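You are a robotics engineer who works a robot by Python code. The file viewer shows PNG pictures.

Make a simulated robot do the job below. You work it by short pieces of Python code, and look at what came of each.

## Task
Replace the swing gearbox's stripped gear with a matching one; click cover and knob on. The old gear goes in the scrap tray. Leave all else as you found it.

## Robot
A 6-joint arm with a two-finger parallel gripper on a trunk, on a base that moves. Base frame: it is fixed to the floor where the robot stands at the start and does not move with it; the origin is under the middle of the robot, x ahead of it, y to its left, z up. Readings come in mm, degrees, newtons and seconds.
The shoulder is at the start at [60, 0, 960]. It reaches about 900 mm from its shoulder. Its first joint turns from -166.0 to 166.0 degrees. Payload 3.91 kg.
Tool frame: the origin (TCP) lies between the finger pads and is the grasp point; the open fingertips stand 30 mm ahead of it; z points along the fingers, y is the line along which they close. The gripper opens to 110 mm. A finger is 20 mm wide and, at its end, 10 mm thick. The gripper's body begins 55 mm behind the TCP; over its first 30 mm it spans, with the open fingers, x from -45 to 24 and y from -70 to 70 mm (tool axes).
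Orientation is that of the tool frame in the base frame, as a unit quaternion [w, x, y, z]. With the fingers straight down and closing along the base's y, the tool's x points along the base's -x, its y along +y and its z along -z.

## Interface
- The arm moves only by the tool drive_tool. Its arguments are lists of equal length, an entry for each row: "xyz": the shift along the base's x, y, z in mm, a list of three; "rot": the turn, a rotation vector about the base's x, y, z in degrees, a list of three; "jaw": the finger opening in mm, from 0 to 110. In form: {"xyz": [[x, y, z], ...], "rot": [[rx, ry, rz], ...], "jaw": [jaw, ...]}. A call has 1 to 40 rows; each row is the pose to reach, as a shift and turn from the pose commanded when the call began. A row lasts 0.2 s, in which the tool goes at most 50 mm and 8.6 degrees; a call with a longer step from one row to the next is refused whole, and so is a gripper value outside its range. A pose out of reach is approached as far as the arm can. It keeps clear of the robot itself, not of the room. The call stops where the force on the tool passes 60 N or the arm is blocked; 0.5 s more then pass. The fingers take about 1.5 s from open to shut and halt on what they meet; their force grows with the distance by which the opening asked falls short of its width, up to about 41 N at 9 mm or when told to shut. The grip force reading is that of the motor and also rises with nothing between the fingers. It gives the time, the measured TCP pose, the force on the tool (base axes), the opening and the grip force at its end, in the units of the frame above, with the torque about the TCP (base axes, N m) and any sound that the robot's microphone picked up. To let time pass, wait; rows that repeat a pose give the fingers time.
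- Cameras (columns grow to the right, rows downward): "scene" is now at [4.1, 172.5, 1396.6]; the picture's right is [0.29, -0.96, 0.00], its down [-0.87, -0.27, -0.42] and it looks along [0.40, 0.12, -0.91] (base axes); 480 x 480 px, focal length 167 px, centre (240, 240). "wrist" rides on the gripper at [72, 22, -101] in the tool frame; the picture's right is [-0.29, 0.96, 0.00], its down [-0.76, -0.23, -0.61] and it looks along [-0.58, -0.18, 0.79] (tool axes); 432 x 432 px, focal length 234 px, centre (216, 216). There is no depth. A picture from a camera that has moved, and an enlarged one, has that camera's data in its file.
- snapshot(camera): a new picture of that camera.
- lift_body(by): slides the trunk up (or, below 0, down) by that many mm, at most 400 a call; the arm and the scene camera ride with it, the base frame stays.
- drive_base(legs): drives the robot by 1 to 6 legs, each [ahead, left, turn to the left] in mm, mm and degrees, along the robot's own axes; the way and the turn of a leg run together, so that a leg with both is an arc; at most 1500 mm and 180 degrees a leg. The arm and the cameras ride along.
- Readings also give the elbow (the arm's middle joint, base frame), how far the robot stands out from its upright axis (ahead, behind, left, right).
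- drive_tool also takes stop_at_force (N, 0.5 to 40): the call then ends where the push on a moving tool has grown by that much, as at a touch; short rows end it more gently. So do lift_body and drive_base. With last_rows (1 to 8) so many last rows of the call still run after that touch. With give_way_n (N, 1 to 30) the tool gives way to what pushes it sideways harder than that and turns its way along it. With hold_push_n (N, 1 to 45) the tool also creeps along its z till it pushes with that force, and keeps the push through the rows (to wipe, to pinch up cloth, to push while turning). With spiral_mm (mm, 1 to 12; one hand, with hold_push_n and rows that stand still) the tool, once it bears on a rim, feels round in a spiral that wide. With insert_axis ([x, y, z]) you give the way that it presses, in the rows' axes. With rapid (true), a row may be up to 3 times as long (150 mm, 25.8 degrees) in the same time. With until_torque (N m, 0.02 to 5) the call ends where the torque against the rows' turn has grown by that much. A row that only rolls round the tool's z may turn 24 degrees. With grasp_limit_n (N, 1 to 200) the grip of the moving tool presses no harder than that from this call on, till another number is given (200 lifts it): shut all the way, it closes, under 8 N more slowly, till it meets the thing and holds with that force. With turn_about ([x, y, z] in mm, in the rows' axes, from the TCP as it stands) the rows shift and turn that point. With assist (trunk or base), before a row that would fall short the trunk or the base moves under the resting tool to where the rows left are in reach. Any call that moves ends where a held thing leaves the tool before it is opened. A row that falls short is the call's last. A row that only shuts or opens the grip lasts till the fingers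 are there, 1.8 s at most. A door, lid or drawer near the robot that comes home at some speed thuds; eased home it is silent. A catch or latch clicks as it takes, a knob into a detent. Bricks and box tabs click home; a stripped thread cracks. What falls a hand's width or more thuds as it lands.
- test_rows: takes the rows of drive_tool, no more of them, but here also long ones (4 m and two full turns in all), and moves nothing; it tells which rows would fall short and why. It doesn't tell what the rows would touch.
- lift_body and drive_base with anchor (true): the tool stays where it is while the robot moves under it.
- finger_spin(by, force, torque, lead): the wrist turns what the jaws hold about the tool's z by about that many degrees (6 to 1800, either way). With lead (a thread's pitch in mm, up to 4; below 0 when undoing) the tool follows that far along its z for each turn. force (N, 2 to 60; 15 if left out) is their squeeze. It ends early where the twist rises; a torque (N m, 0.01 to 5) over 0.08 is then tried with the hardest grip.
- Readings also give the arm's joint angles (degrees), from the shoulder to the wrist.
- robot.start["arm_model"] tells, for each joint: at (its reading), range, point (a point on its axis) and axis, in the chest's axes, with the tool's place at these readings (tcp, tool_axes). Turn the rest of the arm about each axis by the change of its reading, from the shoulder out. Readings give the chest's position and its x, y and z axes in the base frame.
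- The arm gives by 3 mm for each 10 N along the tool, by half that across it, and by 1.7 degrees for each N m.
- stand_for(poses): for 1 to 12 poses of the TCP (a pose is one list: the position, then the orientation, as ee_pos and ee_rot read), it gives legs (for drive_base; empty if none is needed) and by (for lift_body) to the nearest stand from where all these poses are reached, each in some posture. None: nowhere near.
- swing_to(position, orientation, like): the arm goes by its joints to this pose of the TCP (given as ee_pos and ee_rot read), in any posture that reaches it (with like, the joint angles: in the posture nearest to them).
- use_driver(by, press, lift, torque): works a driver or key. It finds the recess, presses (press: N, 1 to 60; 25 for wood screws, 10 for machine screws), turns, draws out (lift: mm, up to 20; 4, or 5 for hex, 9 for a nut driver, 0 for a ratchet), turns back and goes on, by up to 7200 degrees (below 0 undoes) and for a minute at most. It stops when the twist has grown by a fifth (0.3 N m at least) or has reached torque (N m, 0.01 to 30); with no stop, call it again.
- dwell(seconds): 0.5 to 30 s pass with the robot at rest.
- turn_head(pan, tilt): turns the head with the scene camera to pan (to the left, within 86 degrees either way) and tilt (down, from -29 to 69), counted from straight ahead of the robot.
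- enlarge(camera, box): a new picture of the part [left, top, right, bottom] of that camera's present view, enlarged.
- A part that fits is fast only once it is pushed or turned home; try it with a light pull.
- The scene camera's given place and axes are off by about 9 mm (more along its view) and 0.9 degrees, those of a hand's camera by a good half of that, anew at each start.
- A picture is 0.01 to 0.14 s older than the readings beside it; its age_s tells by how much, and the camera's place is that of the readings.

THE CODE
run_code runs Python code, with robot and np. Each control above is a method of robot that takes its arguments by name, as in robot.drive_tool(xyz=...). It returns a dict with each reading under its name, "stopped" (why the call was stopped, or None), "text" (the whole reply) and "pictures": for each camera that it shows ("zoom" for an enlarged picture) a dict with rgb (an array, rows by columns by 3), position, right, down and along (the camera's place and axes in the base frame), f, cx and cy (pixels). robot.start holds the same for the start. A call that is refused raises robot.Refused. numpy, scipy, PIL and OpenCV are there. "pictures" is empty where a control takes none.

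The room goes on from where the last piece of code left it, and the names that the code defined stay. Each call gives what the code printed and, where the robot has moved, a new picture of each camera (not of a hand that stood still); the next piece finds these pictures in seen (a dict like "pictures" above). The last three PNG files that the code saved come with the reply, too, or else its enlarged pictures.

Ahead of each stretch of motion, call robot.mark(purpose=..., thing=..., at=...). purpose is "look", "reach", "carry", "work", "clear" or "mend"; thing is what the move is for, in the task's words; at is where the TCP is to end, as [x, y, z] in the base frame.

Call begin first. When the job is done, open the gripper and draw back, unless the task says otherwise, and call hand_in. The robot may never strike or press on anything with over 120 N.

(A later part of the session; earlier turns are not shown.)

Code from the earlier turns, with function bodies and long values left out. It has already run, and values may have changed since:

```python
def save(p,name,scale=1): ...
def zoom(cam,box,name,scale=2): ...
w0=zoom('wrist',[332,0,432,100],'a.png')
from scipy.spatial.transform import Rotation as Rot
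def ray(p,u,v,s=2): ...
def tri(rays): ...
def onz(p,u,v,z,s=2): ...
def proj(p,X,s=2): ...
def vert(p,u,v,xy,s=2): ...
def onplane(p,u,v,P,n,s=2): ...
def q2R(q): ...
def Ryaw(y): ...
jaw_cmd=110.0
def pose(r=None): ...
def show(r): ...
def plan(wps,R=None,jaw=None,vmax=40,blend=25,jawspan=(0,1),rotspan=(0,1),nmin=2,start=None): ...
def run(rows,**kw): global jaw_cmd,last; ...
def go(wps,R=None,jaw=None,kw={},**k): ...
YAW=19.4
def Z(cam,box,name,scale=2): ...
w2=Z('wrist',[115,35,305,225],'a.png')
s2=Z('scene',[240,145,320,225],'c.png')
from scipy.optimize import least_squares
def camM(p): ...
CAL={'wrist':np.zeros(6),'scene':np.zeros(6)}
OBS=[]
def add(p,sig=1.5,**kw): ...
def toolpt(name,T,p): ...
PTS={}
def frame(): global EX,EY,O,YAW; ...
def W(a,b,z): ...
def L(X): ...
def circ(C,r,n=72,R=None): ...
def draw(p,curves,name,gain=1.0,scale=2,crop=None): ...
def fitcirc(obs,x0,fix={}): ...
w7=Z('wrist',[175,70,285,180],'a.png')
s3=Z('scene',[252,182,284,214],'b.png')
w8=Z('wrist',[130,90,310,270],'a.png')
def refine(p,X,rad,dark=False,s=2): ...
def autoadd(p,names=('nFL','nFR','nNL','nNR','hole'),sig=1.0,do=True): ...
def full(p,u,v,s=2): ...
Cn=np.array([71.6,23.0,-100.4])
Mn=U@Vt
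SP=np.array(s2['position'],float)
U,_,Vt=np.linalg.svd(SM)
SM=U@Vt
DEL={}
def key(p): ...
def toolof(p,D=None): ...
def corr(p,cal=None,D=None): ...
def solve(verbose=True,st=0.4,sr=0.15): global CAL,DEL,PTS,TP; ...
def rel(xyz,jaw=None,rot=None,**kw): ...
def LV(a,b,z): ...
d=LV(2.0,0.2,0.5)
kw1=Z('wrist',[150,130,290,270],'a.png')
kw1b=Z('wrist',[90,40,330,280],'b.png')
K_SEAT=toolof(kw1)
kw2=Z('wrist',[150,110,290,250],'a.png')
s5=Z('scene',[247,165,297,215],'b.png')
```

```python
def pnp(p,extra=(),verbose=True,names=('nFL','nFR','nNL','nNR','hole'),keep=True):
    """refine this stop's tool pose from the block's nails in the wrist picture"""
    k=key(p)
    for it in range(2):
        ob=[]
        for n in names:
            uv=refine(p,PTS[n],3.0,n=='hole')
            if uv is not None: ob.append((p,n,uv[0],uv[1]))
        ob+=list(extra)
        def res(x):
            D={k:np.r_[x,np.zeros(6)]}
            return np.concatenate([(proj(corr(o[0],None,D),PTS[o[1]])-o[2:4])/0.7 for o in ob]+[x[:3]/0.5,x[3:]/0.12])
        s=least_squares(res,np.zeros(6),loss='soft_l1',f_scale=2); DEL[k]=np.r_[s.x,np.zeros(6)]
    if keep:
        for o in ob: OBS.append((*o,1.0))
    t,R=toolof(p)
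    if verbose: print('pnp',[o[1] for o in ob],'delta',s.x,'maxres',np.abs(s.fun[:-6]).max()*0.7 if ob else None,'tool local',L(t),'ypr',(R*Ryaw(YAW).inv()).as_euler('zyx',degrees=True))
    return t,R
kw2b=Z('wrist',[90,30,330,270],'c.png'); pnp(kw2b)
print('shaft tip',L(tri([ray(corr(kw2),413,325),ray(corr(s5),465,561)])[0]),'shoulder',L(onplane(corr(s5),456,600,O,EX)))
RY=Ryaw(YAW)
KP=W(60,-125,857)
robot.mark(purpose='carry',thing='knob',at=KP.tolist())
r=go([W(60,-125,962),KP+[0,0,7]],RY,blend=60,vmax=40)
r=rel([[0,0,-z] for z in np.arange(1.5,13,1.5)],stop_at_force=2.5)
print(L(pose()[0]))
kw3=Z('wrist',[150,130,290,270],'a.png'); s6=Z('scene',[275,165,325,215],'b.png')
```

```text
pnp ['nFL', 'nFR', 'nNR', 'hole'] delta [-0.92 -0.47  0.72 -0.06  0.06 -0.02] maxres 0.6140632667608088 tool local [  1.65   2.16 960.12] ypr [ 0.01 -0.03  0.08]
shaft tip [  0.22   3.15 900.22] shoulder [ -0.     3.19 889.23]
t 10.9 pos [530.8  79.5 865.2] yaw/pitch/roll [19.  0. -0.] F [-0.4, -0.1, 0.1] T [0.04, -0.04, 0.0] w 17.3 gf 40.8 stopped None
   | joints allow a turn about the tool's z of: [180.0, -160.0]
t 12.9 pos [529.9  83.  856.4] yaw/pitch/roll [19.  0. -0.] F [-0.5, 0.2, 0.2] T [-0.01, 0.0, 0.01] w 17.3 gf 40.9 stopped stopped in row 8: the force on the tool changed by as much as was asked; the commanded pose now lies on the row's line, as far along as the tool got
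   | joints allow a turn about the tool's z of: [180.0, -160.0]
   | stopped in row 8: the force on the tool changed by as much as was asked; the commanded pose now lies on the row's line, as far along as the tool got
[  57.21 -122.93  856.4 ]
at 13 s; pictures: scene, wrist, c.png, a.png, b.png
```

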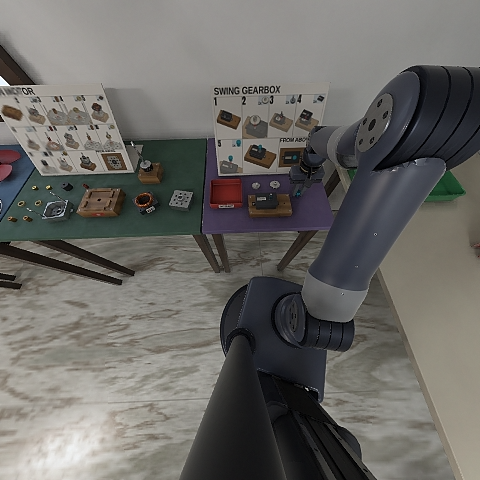

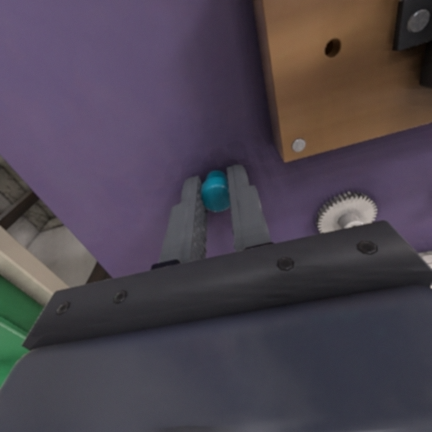

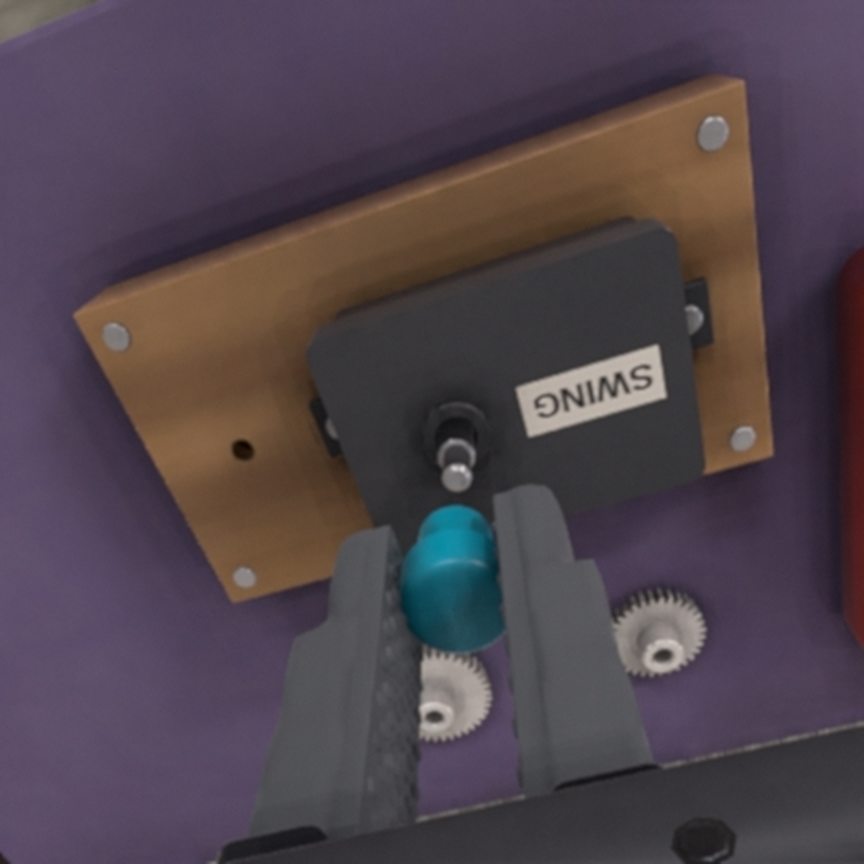

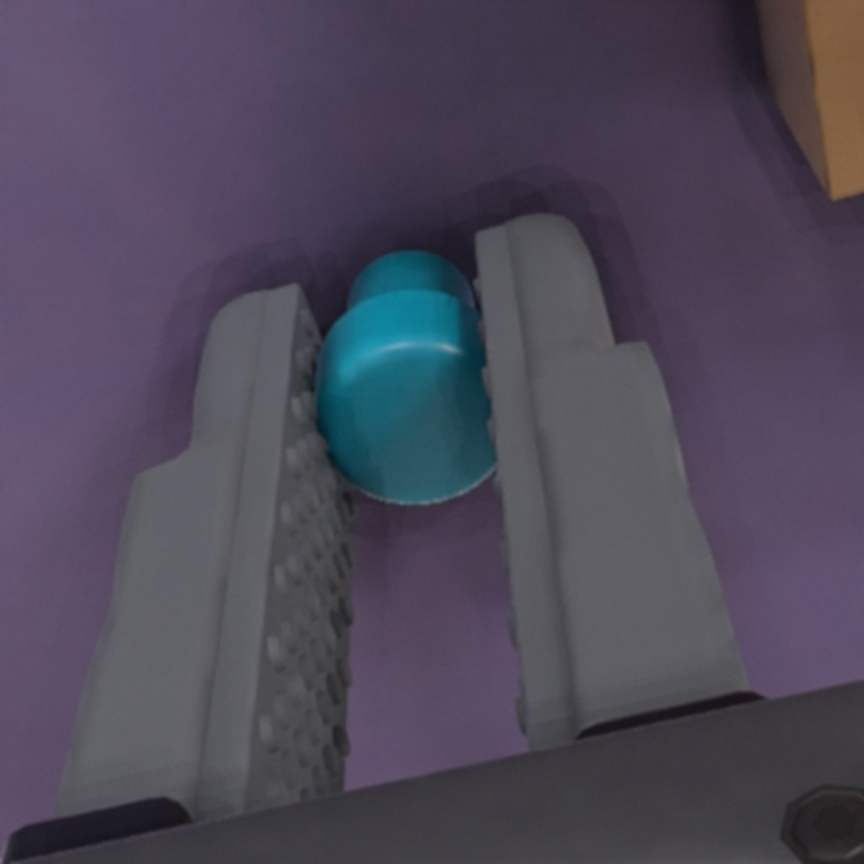

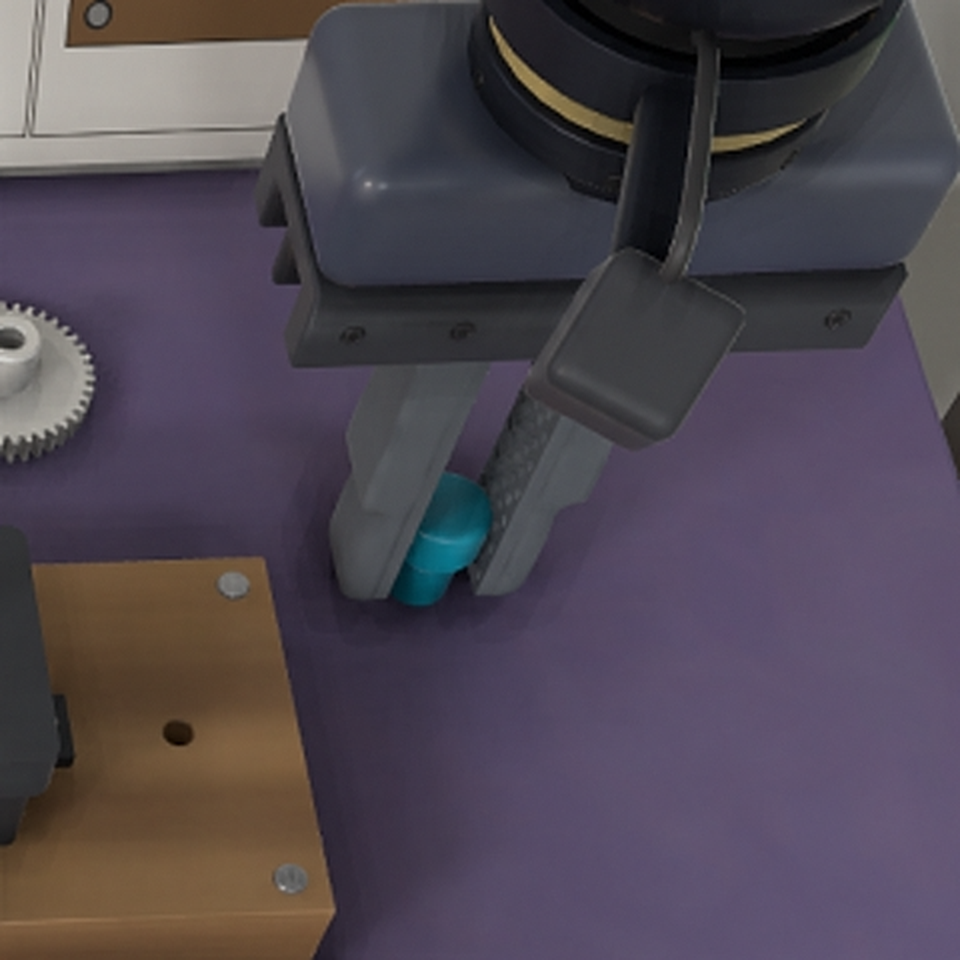

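```python
kw3b=Z('wrist',[250,10,432,192],'a.png')
autoadd(kw3b,('nFR','hole')); autoadd(s6,('nFR','nNR','hole')); autoadd(s5)
add(s5,2,T_s1=(318,140),T_s3=(786,125),T_s4=(920,121)); add(s6,2,T_s1=(352,334),T_s2=(461,331),T_s4=(838,319))
add(kw2,gL=(765,629),gR=(375,734),lFL=(772,188),lNL=(758,98),lNR=(514,171),lFR=(536,255),tip=(413,325)); add(s5,gL=(178,362),tip=(465,561))
solve(True,st=0.8,sr=0.1)
K_TAB=toolof(kw3); print(L(K_TAB[0]))
```

```text
nFR [232.1  642.87] pred diff [11.63 -2.19]
hole [390.42 180.67] pred diff [ 7.89 -1.67]
nFR [233.59 584.25] pred diff [0.11 0.64]
nNR [291.09 878.52] pred diff [0.29 1.73]
hole [177.93 733.38] pred diff [0.42 1.26]
nFL [ 64.41 608.59] pred diff [ 1.03 -0.22]
nFR [772.31 583.62] pred diff [1.24 0.01]
nNL [ 87.58 903.99] pred diff [0.7  0.22]
nNR [829.49 877.05] pred diff [1.09 0.26]
hole [716.31 732.8 ] pred diff [1.19 0.68]
cost 25.49556524053593 
CAL {'wrist': array([-2.78,  0.75, -5.51, -0.05,  0.32,  0.35]), 'scene': array([ 4.76, -4.37, 16.87, -0.37, -0.36,  0.38])} 
sd [0.3  0.62 1.03 0.16 0.11 0.06 1.46 1.89 2.39 0.16 0.11 0.1 ] 
T [ 45.91  25.19  22.62 -63.06   9.59  30.12   0.82]
O [435.72 180.93   0.  ] yaw 19.01913460476521
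cFL [ 44.85  82.13 844.39] [0.78 0.66 1.16]
cFR [ 44.54 -82.36 844.4 ] [0.74 0.51 1.16]
cNL [-44.15  82.28 844.4 ] [0.73 0.61 1.16]
cNR [-44.45 -82.17 844.39] [0.65 0.5  1.16]
gL [113.44  43.52 834.15] [1.46 0.78 1.86]
gR [114.79 -39.01 835.9 ] [1.8  0.52 2.15]
hole [  0.09 -57.52 844.38] [0.64 0.43 1.15]
lFL [  6.58  51.49 875.83] [0.67 0.54 1.22]
lFR [  6.4   19.18 875.84] [0.68 0.48 1.22]
lNL [ -5.61  51.51 875.83] [0.66 0.53 1.22]
lNR [ -5.71  19.35 875.84] [0.66 0.46 1.22]
nFL [ 36.95  74.45 845.46] [0.71 0.61 1.16]
nFR [ 36.97 -74.47 845.48] [0.68 0.46 1.15]
nNL [-36.95  74.47 845.46] [0.68 0.56 1.16]
nNR [-36.97 -74.45 845.46] [0.61 0.46 1.15]
tab [ -97.82 -250.2   819.06] [1.12 1.15 2.52]
tip [  0.47   3.22 900.02] [0.86 0.45 1.52]
[ 499.6 -110.8 1077.8] [-0.18 -0.03 -0.23 -0.01  0.01  0.01]
[ 438.1  183.2 1000.8] [ 0.85  0.6  -0.22  0.08 -0.04  0.1 ]
[432.7 182.8 928.1] [ 0.16  0.51 -0.29 -0.01  0.01  0.  ]
[435.1 184.7 929. ] [-0.15 -0.34 -0.17  0.03 -0.03 -0.02]
[437.6 183.7 959.4] [-0.99 -0.02  1.02 -0.07  0.03 -0.01]
[529.9  83.  856.4] [ 0.14 -0.67  0.08  0.    0.03 -0.05]
[  57.04 -123.95  856.48]
at 13 s; pictures: a.png
```

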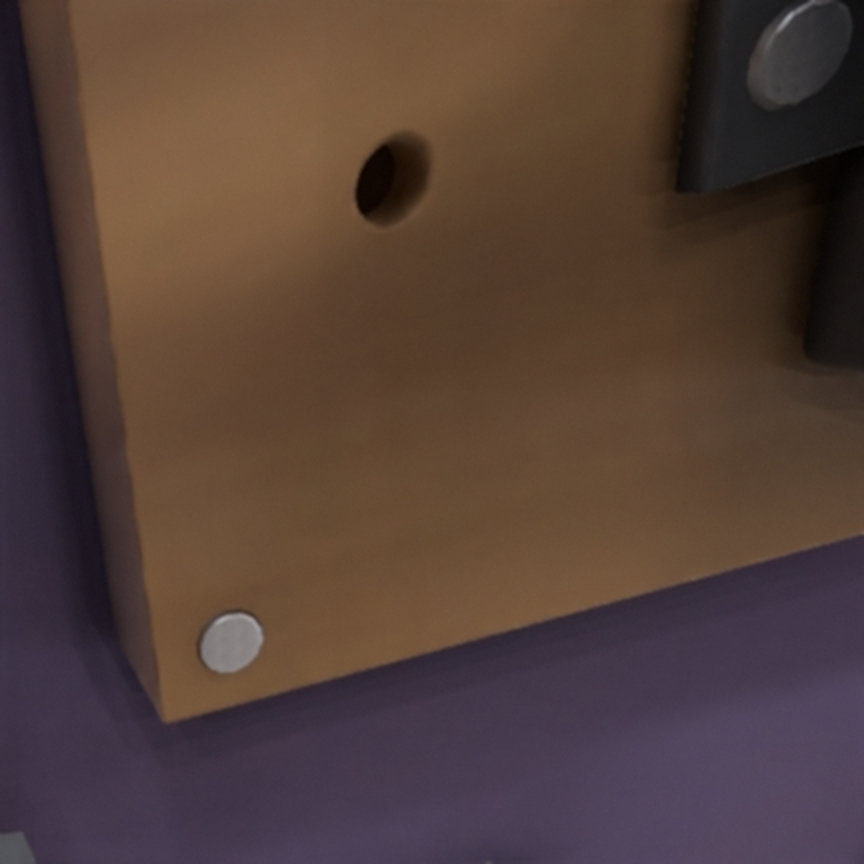

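```python
RY=Ryaw(YAW)
robot.mark(purpose='clear',thing='knob',at=(pose()[0]+[0,0,25]).tolist())
r=rel([[0,0,0]],jaw=32)
CV=W(0,17.6,896.5)
robot.mark(purpose='reach',thing='cover',at=CV.tolist())
p=pose()[0]
r=go([p+[0,0,100],W(0,17.6,957),CV+[0,0,1]],RY,98,blend=[55,40],vmax=42,jawspan=(0.25,0.7))
cw1=Z('wrist',[70,30,350,310],'a.png'); cs1=Z('scene',[245,168,315,238],'b.png'); pnp(cw1)
```

```text
t 13.6 pos [530.4  82.7 855.8] yaw/pitch/roll [19.  0. -0.] F [0.9, -0.1, -0.3] T [-0.01, -0.01, -0.03] w 31.7 gf 0.1 stopped None
   | mean force: [-0.08, -0.08, -0.21]
   | joints allow a turn about the tool's z of: [180.0, -160.0]
t 15.9 pos [431.  197.6 899.8] yaw/pitch/roll [18.89 -0.11  0.02] F [0.3, 0.1, 0.2] T [-0.01, -0.02, 0.0] w 98.3 gf 0.0 stopped None
   | joints allow a turn about the tool's z of: [160.0, -180.0]
pnp ['nFL', 'nNL', 'hole'] delta [-0.54  0.24 -0.19 -0.03  0.03  0.09] maxres 1.323949761423819 tool local [  0.54  17.71 899.61] ypr [-0.04 -0.08 -0.01]
at 16 s; pictures: scene, wrist, a.png, b.png
```

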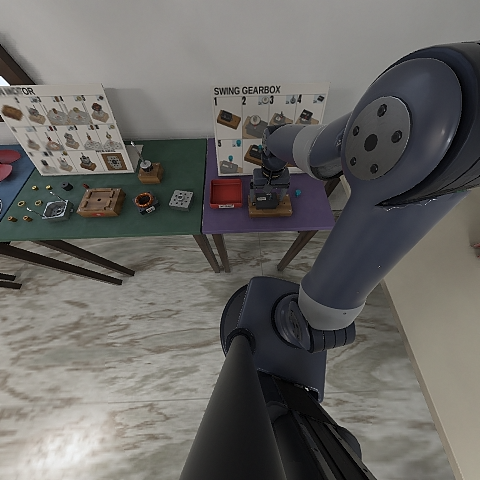

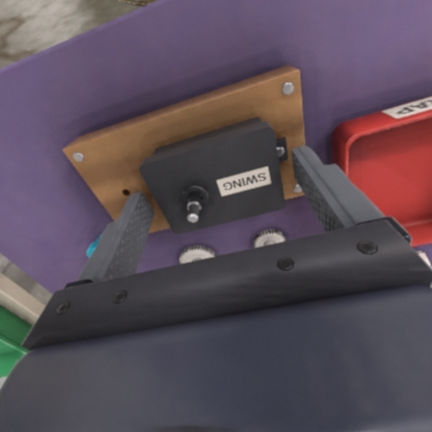

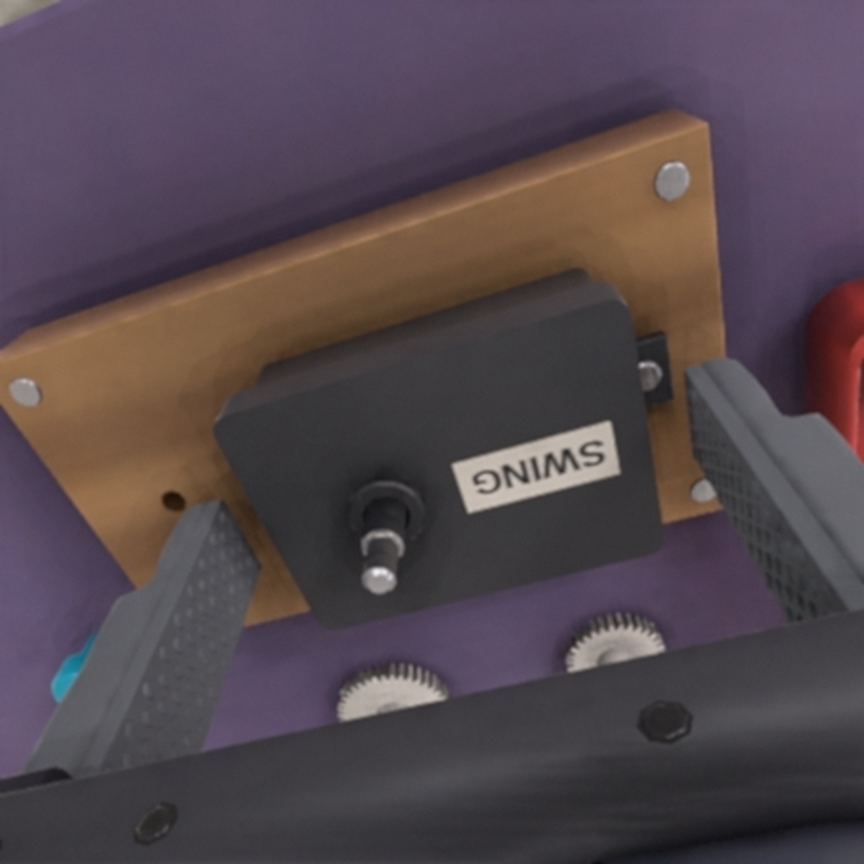

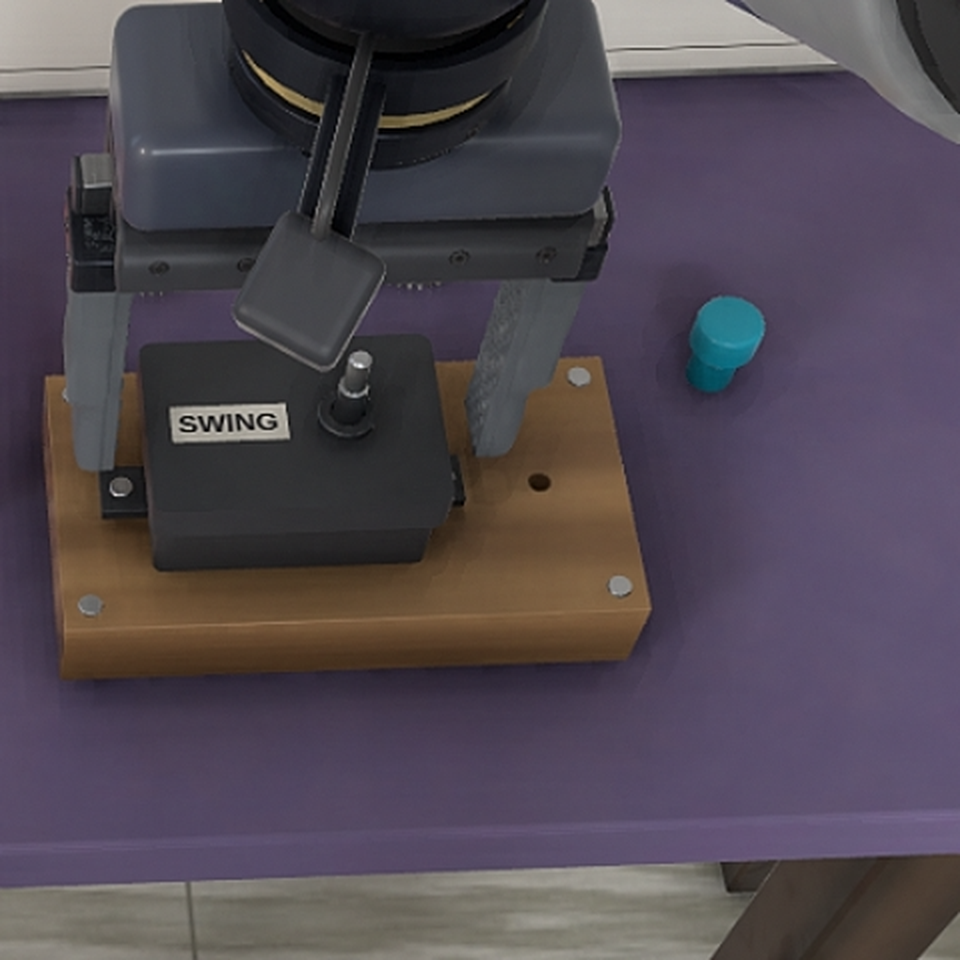

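```python
OBS[:]=[o for o in OBS if not (o[0] is cw1 and o[1]=='nFL')]
add(cw1,nNR=(25,391),lFL=(620,472),lNL=(611,421),lNR=(452,463),lFR=(468,513),tip=(379,579))
add(cw1,2.5,T_fRn=(220,500),T_fLn=(686,369),T_fRf=(260,568))
add(cs1,2,T_s1=(159,267),T_s3=(459,258),T_s4=(546,255)); autoadd(cs1,('nFR','nNL','nNR','hole'))
solve(False,st=0.6,sr=0.1)
t,R=toolof(cw1); print(L(t))
for nm,uv in dict(left1=(631,320),left2=(662,530),right1=(217,440),right2=(315,617),far1=(345,628),far2=(640,558)).items(): print(nm,L(onz(corr(cw1),*uv,875.7)))
d=W(0,17.6,896.3)-t; print(d)
r=rel([d*0.6,d,d],jaw=[93,87,60])
cw2=Z('wrist',[50,30,330,310],'a.png'); cs2=Z('scene',[245,175,295,225],'b.png')
```

```text
nFR [579.33 376.3 ] pred diff [1.   0.67]
nNL [ 89.96 605.22] pred diff [0.37 0.66]
nNR [620.08 585.67] pred diff [0.76 0.27]
hole [539.36 482.36] pred diff [0.7  0.11]
cost 29.922116220009997 
CAL {'wrist': array([-2.84,  0.64, -5.22, -0.06,  0.34,  0.35]), 'scene': array([ 5.29, -4.47, 18.02, -0.35, -0.38,  0.37])} 
sd [0.27 0.59 0.92 0.14 0.1  0.06 1.28 1.73 1.95 0.15 0.1  0.09] 
T [ 45.81  25.14  22.65 -62.86   9.62  30.11   0.8 ]
O [435.83 180.88   0.  ] yaw 19.015296494864323
[  0.65  17.61 899.8 ]
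left1 [-23.82  57.98 875.7 ]
left2 [ 23.26  57.77 875.7 ]
right1 [-24.44 -23.32 875.7 ]
right2 [ 23.78 -23.51 875.7 ]
far1 [ 29.12 -18.09 875.7 ]
far2 [ 29.37  52.18 875.7 ]
[-0.61 -0.22 -3.5 ]
t 16.9 pos [429.9 197.2 896.1] yaw/pitch/roll [19.11 -0.02 -0.11] F [-1.7, -2.4, 0.0] T [0.03, 0.02, 0.03] w 81.1 gf 40.8 stopped None
   | joints allow a turn about the tool's z of: [160.0, -180.0]
at 17 s; pictures: scene, wrist, a.png, b.png
```

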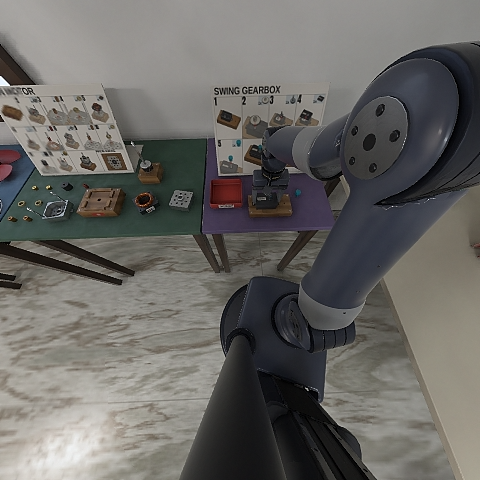

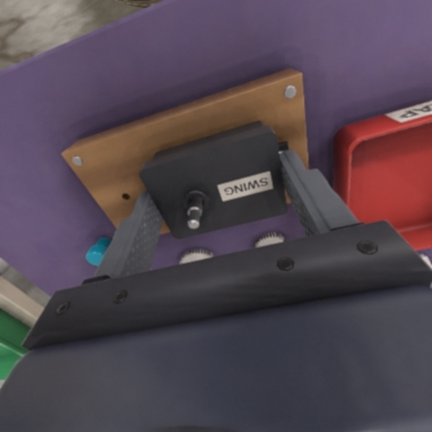

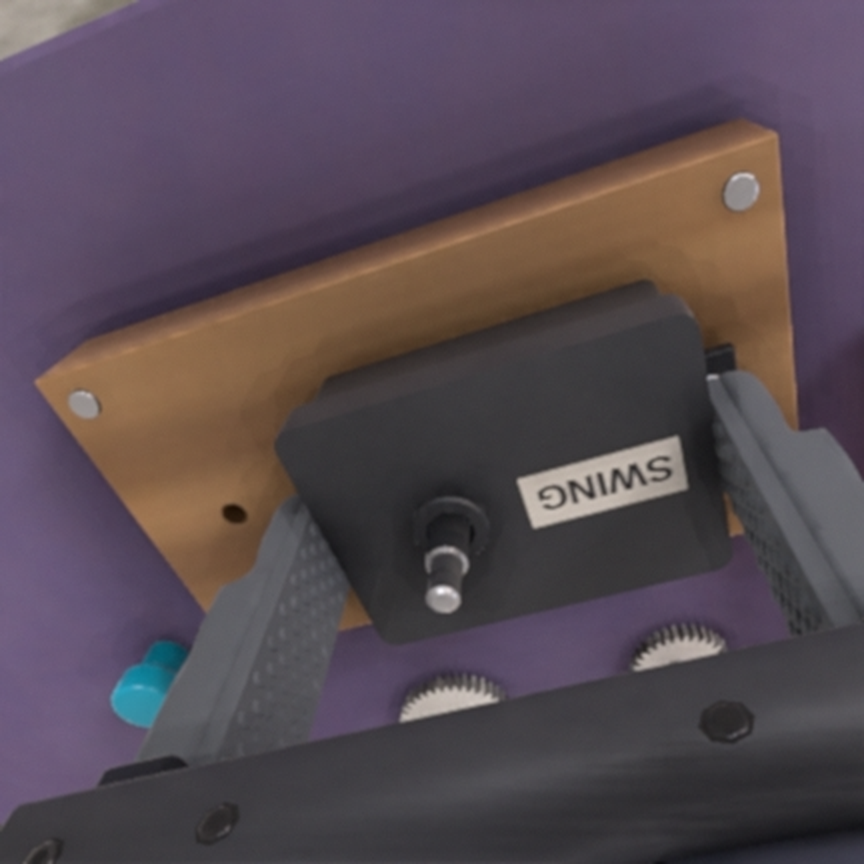

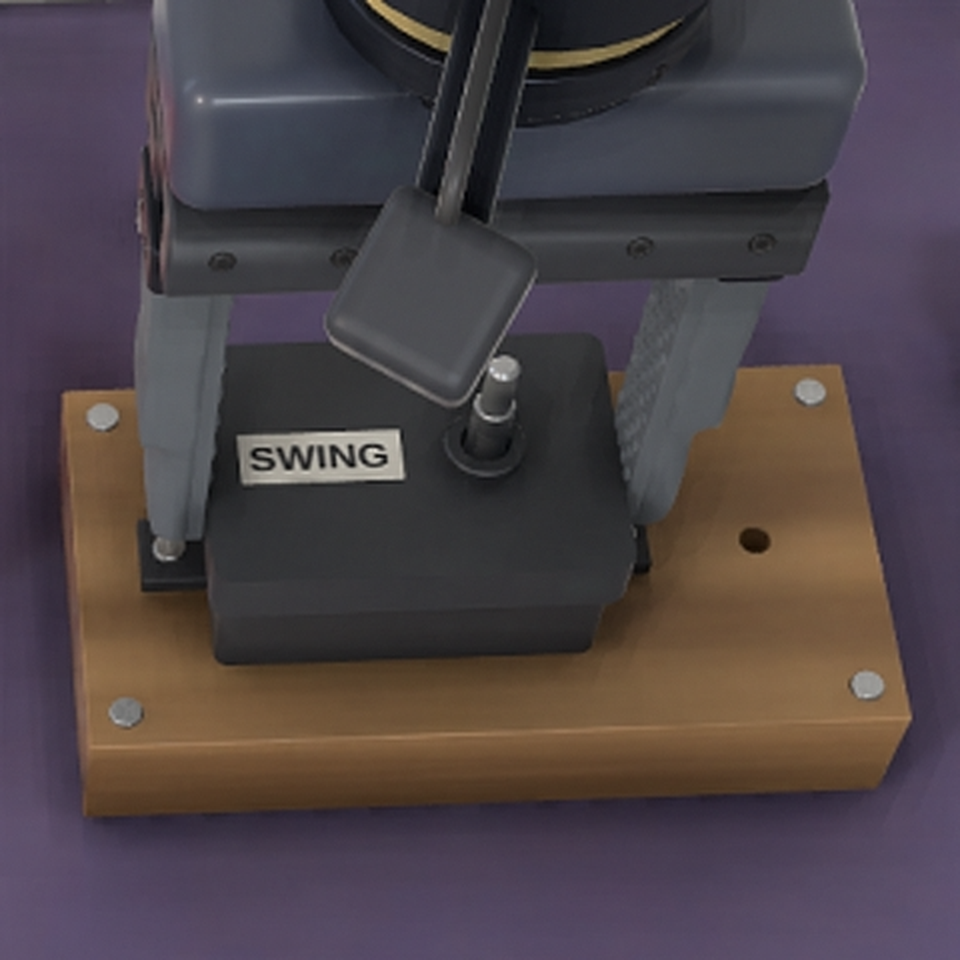

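```python
C_SEAT=pnp(cw2,names=('nNL','nNR','hole'),extra=[(cw2,'lFL',688,489),(cw2,'lNL',679,436),(cw2,'lNR',517,478),(cw2,'lFR',533,529)])
cw2z=Z('wrist',[170,150,290,270],'c.png')
robot.mark(purpose='work',thing='cover',at=(pose()[0]+[0,0,48]).tolist())
r=rel([[0,0,z] for z in (1.5,3.5,6,8.5,11,13.5,16,19,23,28,34,40,45,48)])
cw3=Z('wrist',[50,30,330,310],'a.png'); cs3=Z('scene',[245,170,295,220],'b.png')
```

```text
pnp ['nNL', 'nNR', 'hole', 'lFL', 'lNL', 'lNR', 'lFR'] delta [-0.35 -0.07 -0.38  0.02  0.05 -0.16] maxres 1.2027224982557527 tool local [ -0.64  17.41 895.72] ypr [-0.07  0.03 -0.1 ]
t 20.0 pos [429.5 197.5 944. ] yaw/pitch/roll [18.87 -0.04 -0.23] F [-0.1, 0.0, -0.2] T [0.02, -0.01, 0.03] w 81.1 gf 41.2 stopped None
   | joints allow a turn about the tool's z of: [160.0, -180.0]
   | heard: pop
at 20 s; pictures: scene, wrist, c.png, a.png, b.png
```

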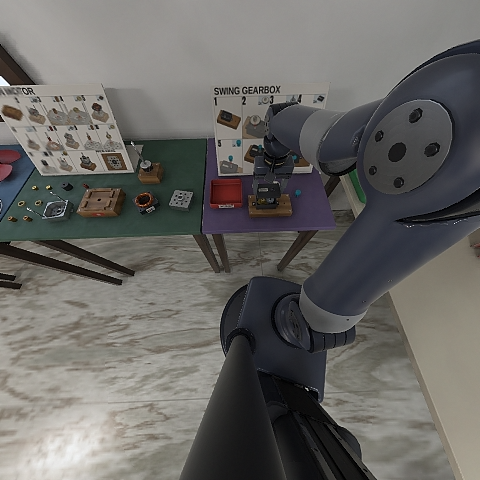

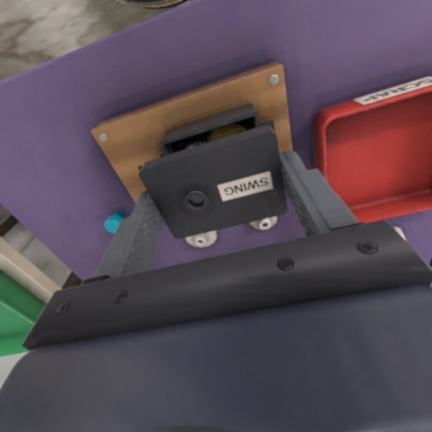

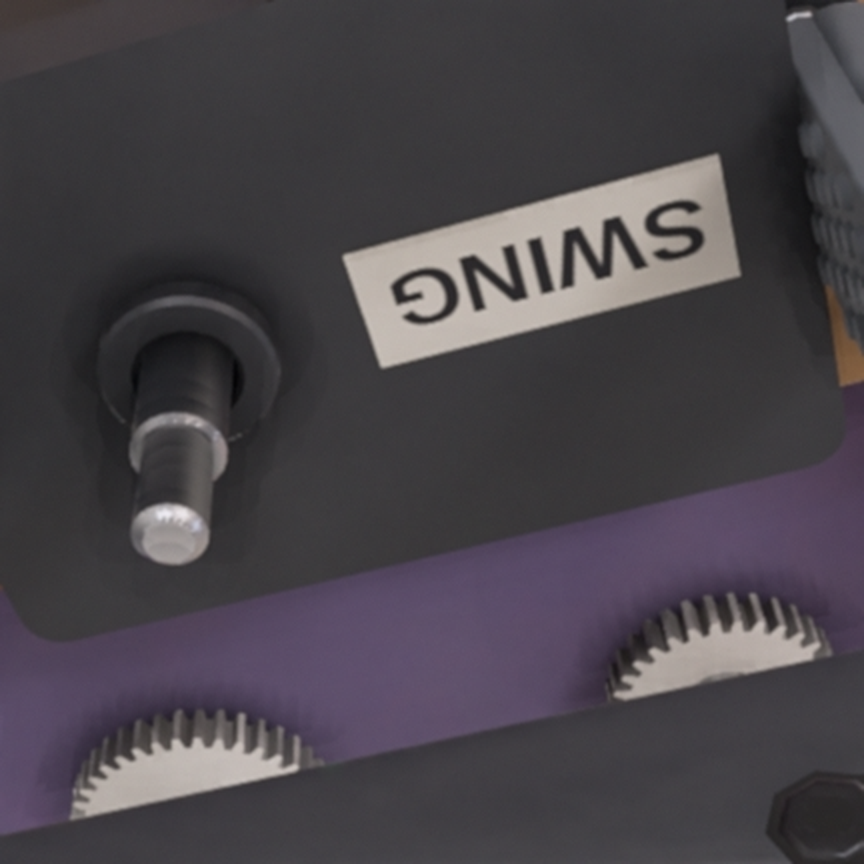

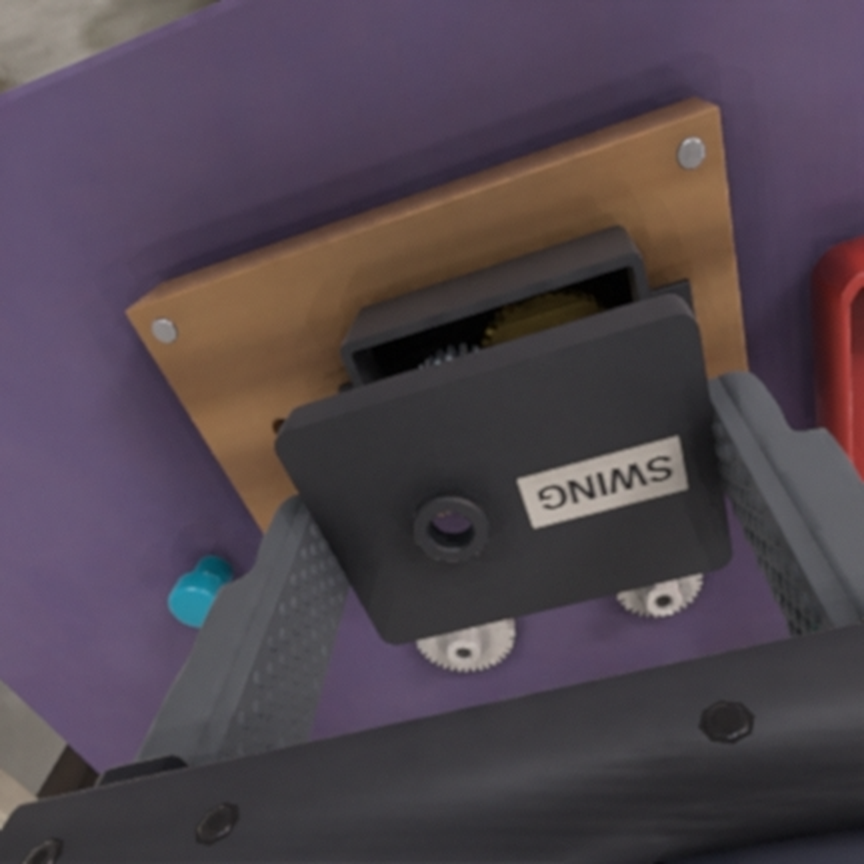

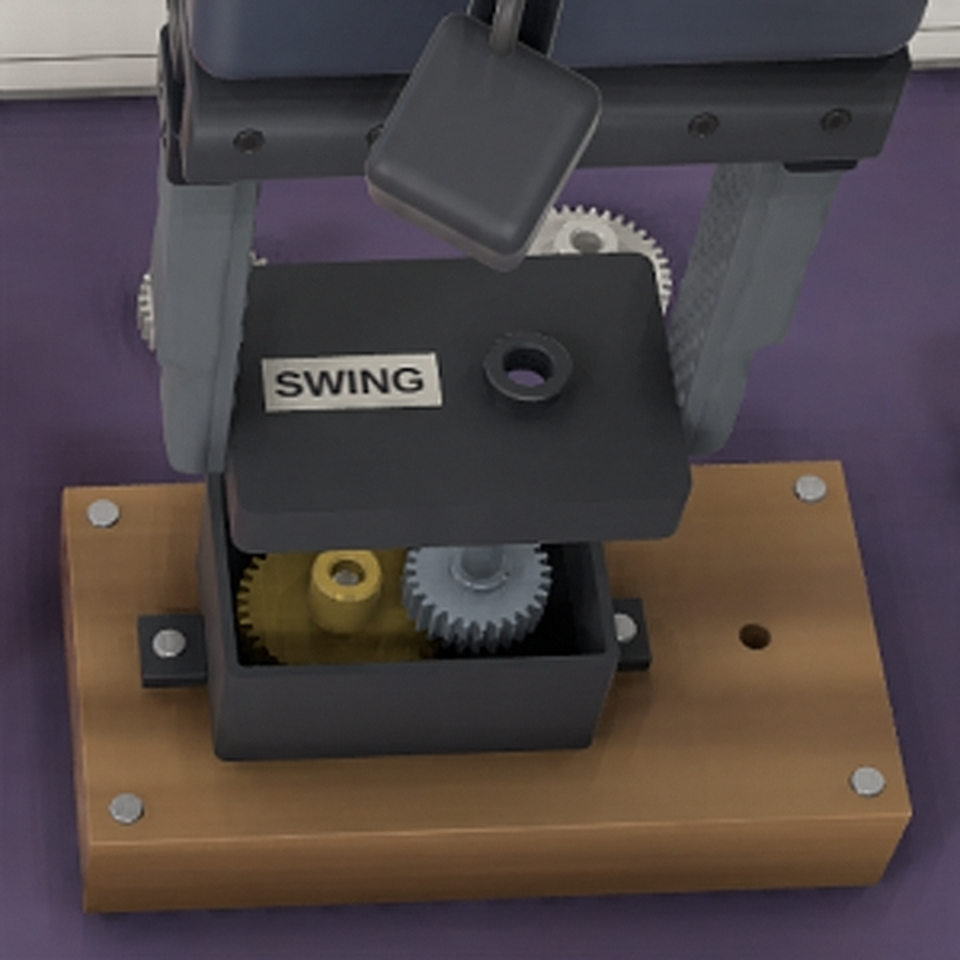

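```python
CP=W(-15,-168,850)
robot.mark(purpose='carry',thing='cover',at=CP.tolist())
r=go([W(-15,-168,946),CP+[0,0,7]],RY,blend=45,vmax=40)
r=rel([[0,0,-z] for z in np.arange(1.5,13,1.5)],stop_at_force=3)
print(L(pose()[0]))
cw4=Z('wrist',[50,30,330,310],'a.png'); cs4=Z('scene',[250,184,282,216],'b.png'); cs5=Z('scene',[275,170,335,230],'c.png')
```

```text
t 22.3 pos [476.5  18.3 857.2] yaw/pitch/roll [19.    0.13  0.09] F [-0.4, -0.4, -0.5] T [0.01, 0.01, 0.01] w 81.1 gf 40.8 stopped None
   | joints allow a turn about the tool's z of: [190.0, -150.0]
t 24.1 pos [477.9  17.9 849.8] yaw/pitch/roll [19.    0.13  0.09] F [-0.4, 0.8, -1.3] T [0.0, -0.01, 0.01] w 81.1 gf 41.0 stopped stopped in row 6: the force on the tool changed by as much as was asked; the commanded pose now lies on the row's line, as far along as the tool got
   | joints allow a turn about the tool's z of: [190.0, -150.0]
   | stopped in row 6: the force on the tool changed by as much as was asked; the commanded pose now lies on the row's line, as far along as the tool got
[ -13.32 -167.8   849.8 ]
at 24 s; pictures: scene, wrist, a.png, b.png, c.png
```

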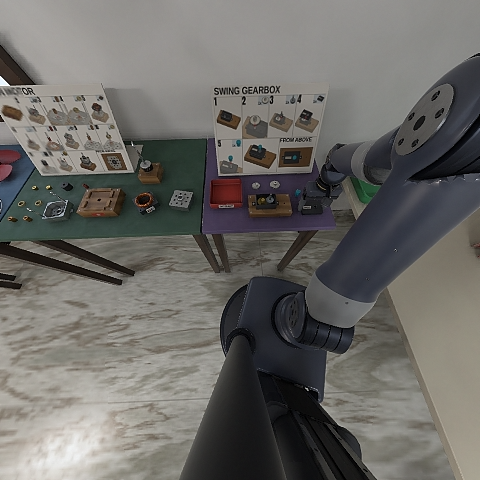

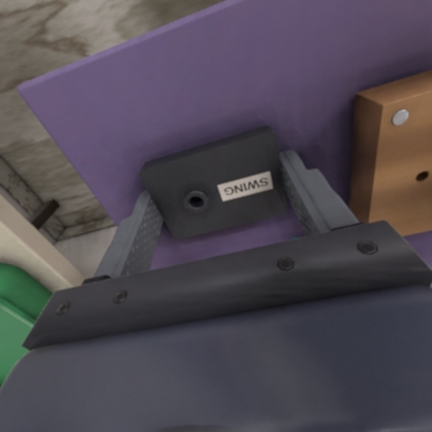

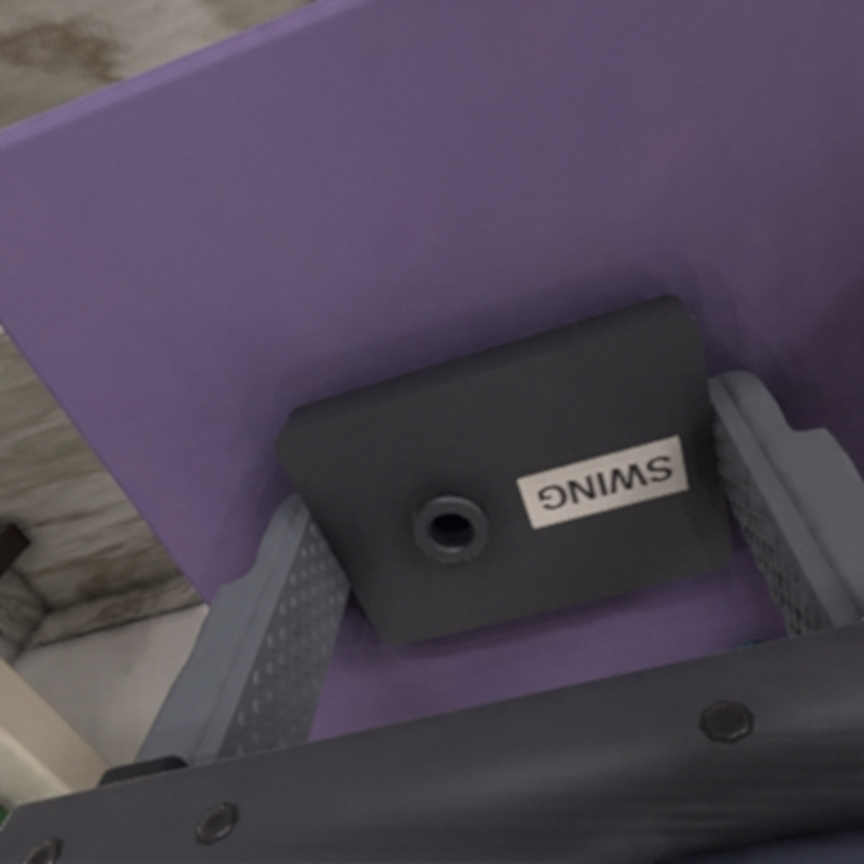

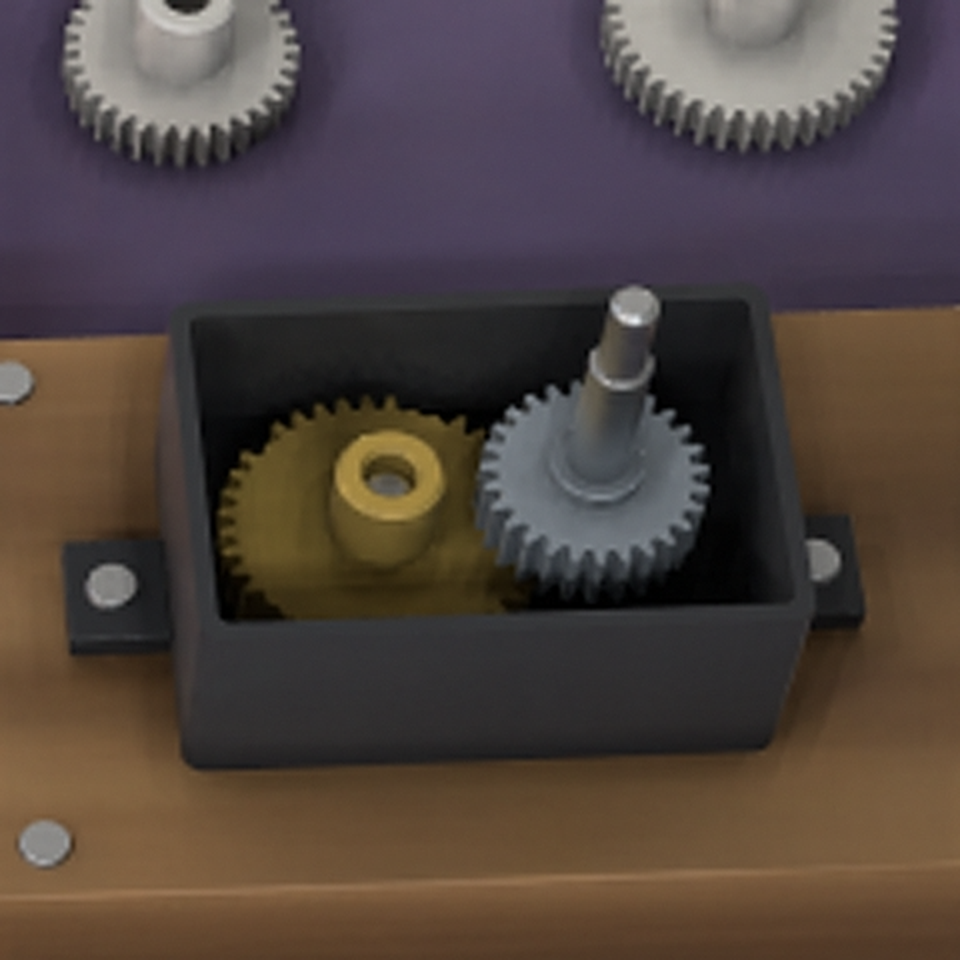

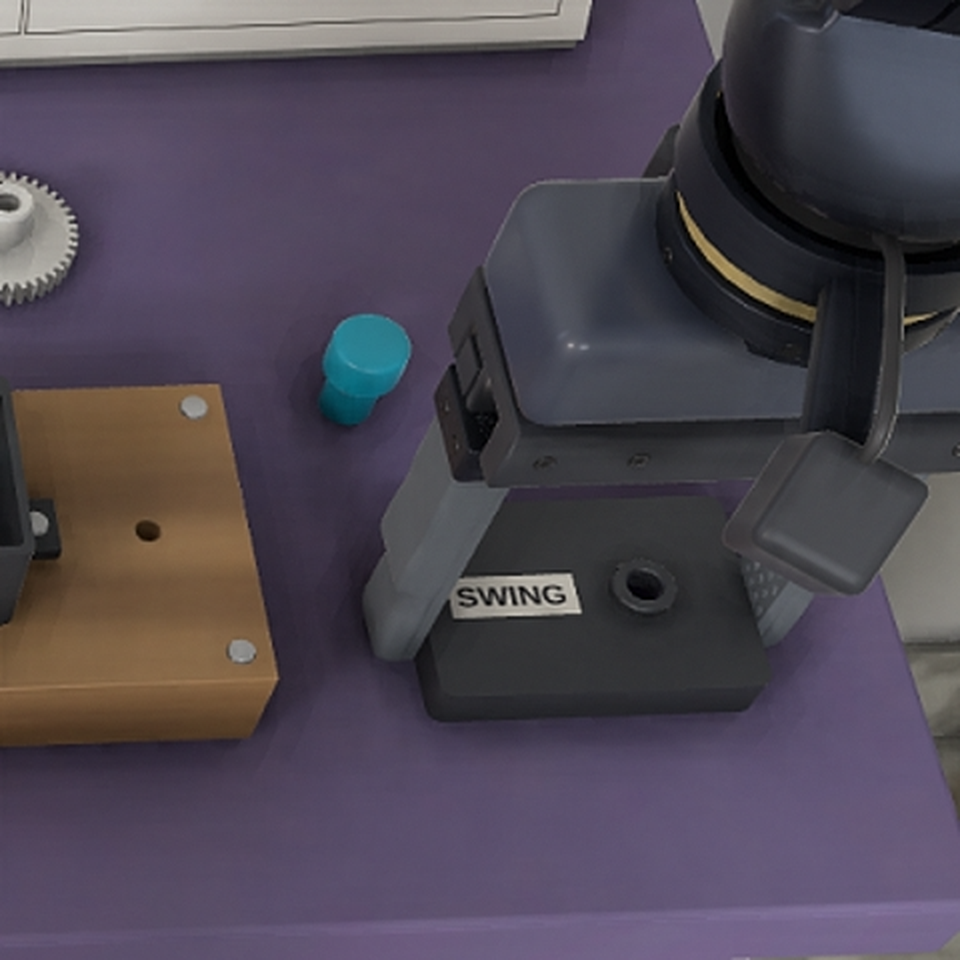

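```python
cw4b=Z('wrist',[332,80,432,200],'a.png'); autoadd(cw4b,('nNR',)); 
add(cs5,2,T_s1=(544,462),T_s2=(638,461)); autoadd(cs5,('nFR','nNR','hole')); autoadd(cs4,('nNL',))
solve(False,st=0.6,sr=0.1); C_TAB=toolof(cw4); print('cover on table, tool',L(C_TAB[0]))
q=corr(cs4)
for nm,uv in dict(hubtop=(389,475),pintop=(389,486),hubbase=(381,533),greytop=(595,472),tip=(635,305),shoulder=(622,365),gearL=(217,525),greyL=(479,474),greyR=(711,470)).items(): print(nm,L(onplane(q,*uv,O,EX)))
for z in (872,874):
  print(z,[L(onz(q,*uv,z)) for uv in ((192,320),(748,299),(220,621),(795,602),(172,310),(812,612))])
sA=Z('scene',[248,176,284,212],'b.png')
draw(sA,[],'b.png',1.5)
```

```text
nNR [638.49 269.9 ] pred diff [-15.96  17.56]
nFR [194.39 407.12] pred diff [-0.56  0.78]
nNR [241.94 651.01] pred diff [-0.79 -0.08]
hole [147.6  531.12] pred diff [-1.06  0.47]
nNL not found
cost 34.50592059122972 
CAL {'wrist': array([-2.95,  0.5 , -5.34, -0.12,  0.39,  0.35]), 'scene': array([ 5.7 , -3.76, 17.97, -0.29, -0.41,  0.33])} 
sd [0.25 0.59 0.91 0.14 0.1  0.06 1.2  1.69 1.72 0.14 0.1  0.09] 
T [ 45.8   25.13  22.81 -62.93   9.64  30.11   0.81]
O [436.03 180.94   0.  ] yaw 19.0747338426698
cover on table, tool [ -14.44 -167.52  850.26]
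hubtop [  0.    29.65 870.11]
pintop [  0.   29.4 867.9]
hubbase [ -0.    29.31 858.38]
greytop [ -0.     3.38 869.24]
tip [  0.     3.43 900.93]
shoulder [  0.     3.24 889.87]
gearL [  0.    50.7  861.23]
greyL [  0.    18.18 869.67]
greyR [ -0.   -11.44 868.81]
872 [array([ 24.18,  52.88, 872.  ]), array([ 24.39, -18.63, 872.  ]), array([-22.96,  53.12, 872.  ]), array([-23.21, -18.51, 872.  ]), array([ 25.9 ,  55.31, 872.  ]), array([-24.81, -20.42, 872.  ])]
874 [array([ 22.51,  53.17, 874.  ]), array([ 22.72, -18.06, 874.  ]), array([-24.44,  53.41, 874.  ]), array([-24.69, -17.93, 874.  ]), array([ 24.23,  55.6 , 874.  ]), array([-26.29, -19.84, 874.  ])]
at 24 s; pictures: a.png, b.png
```

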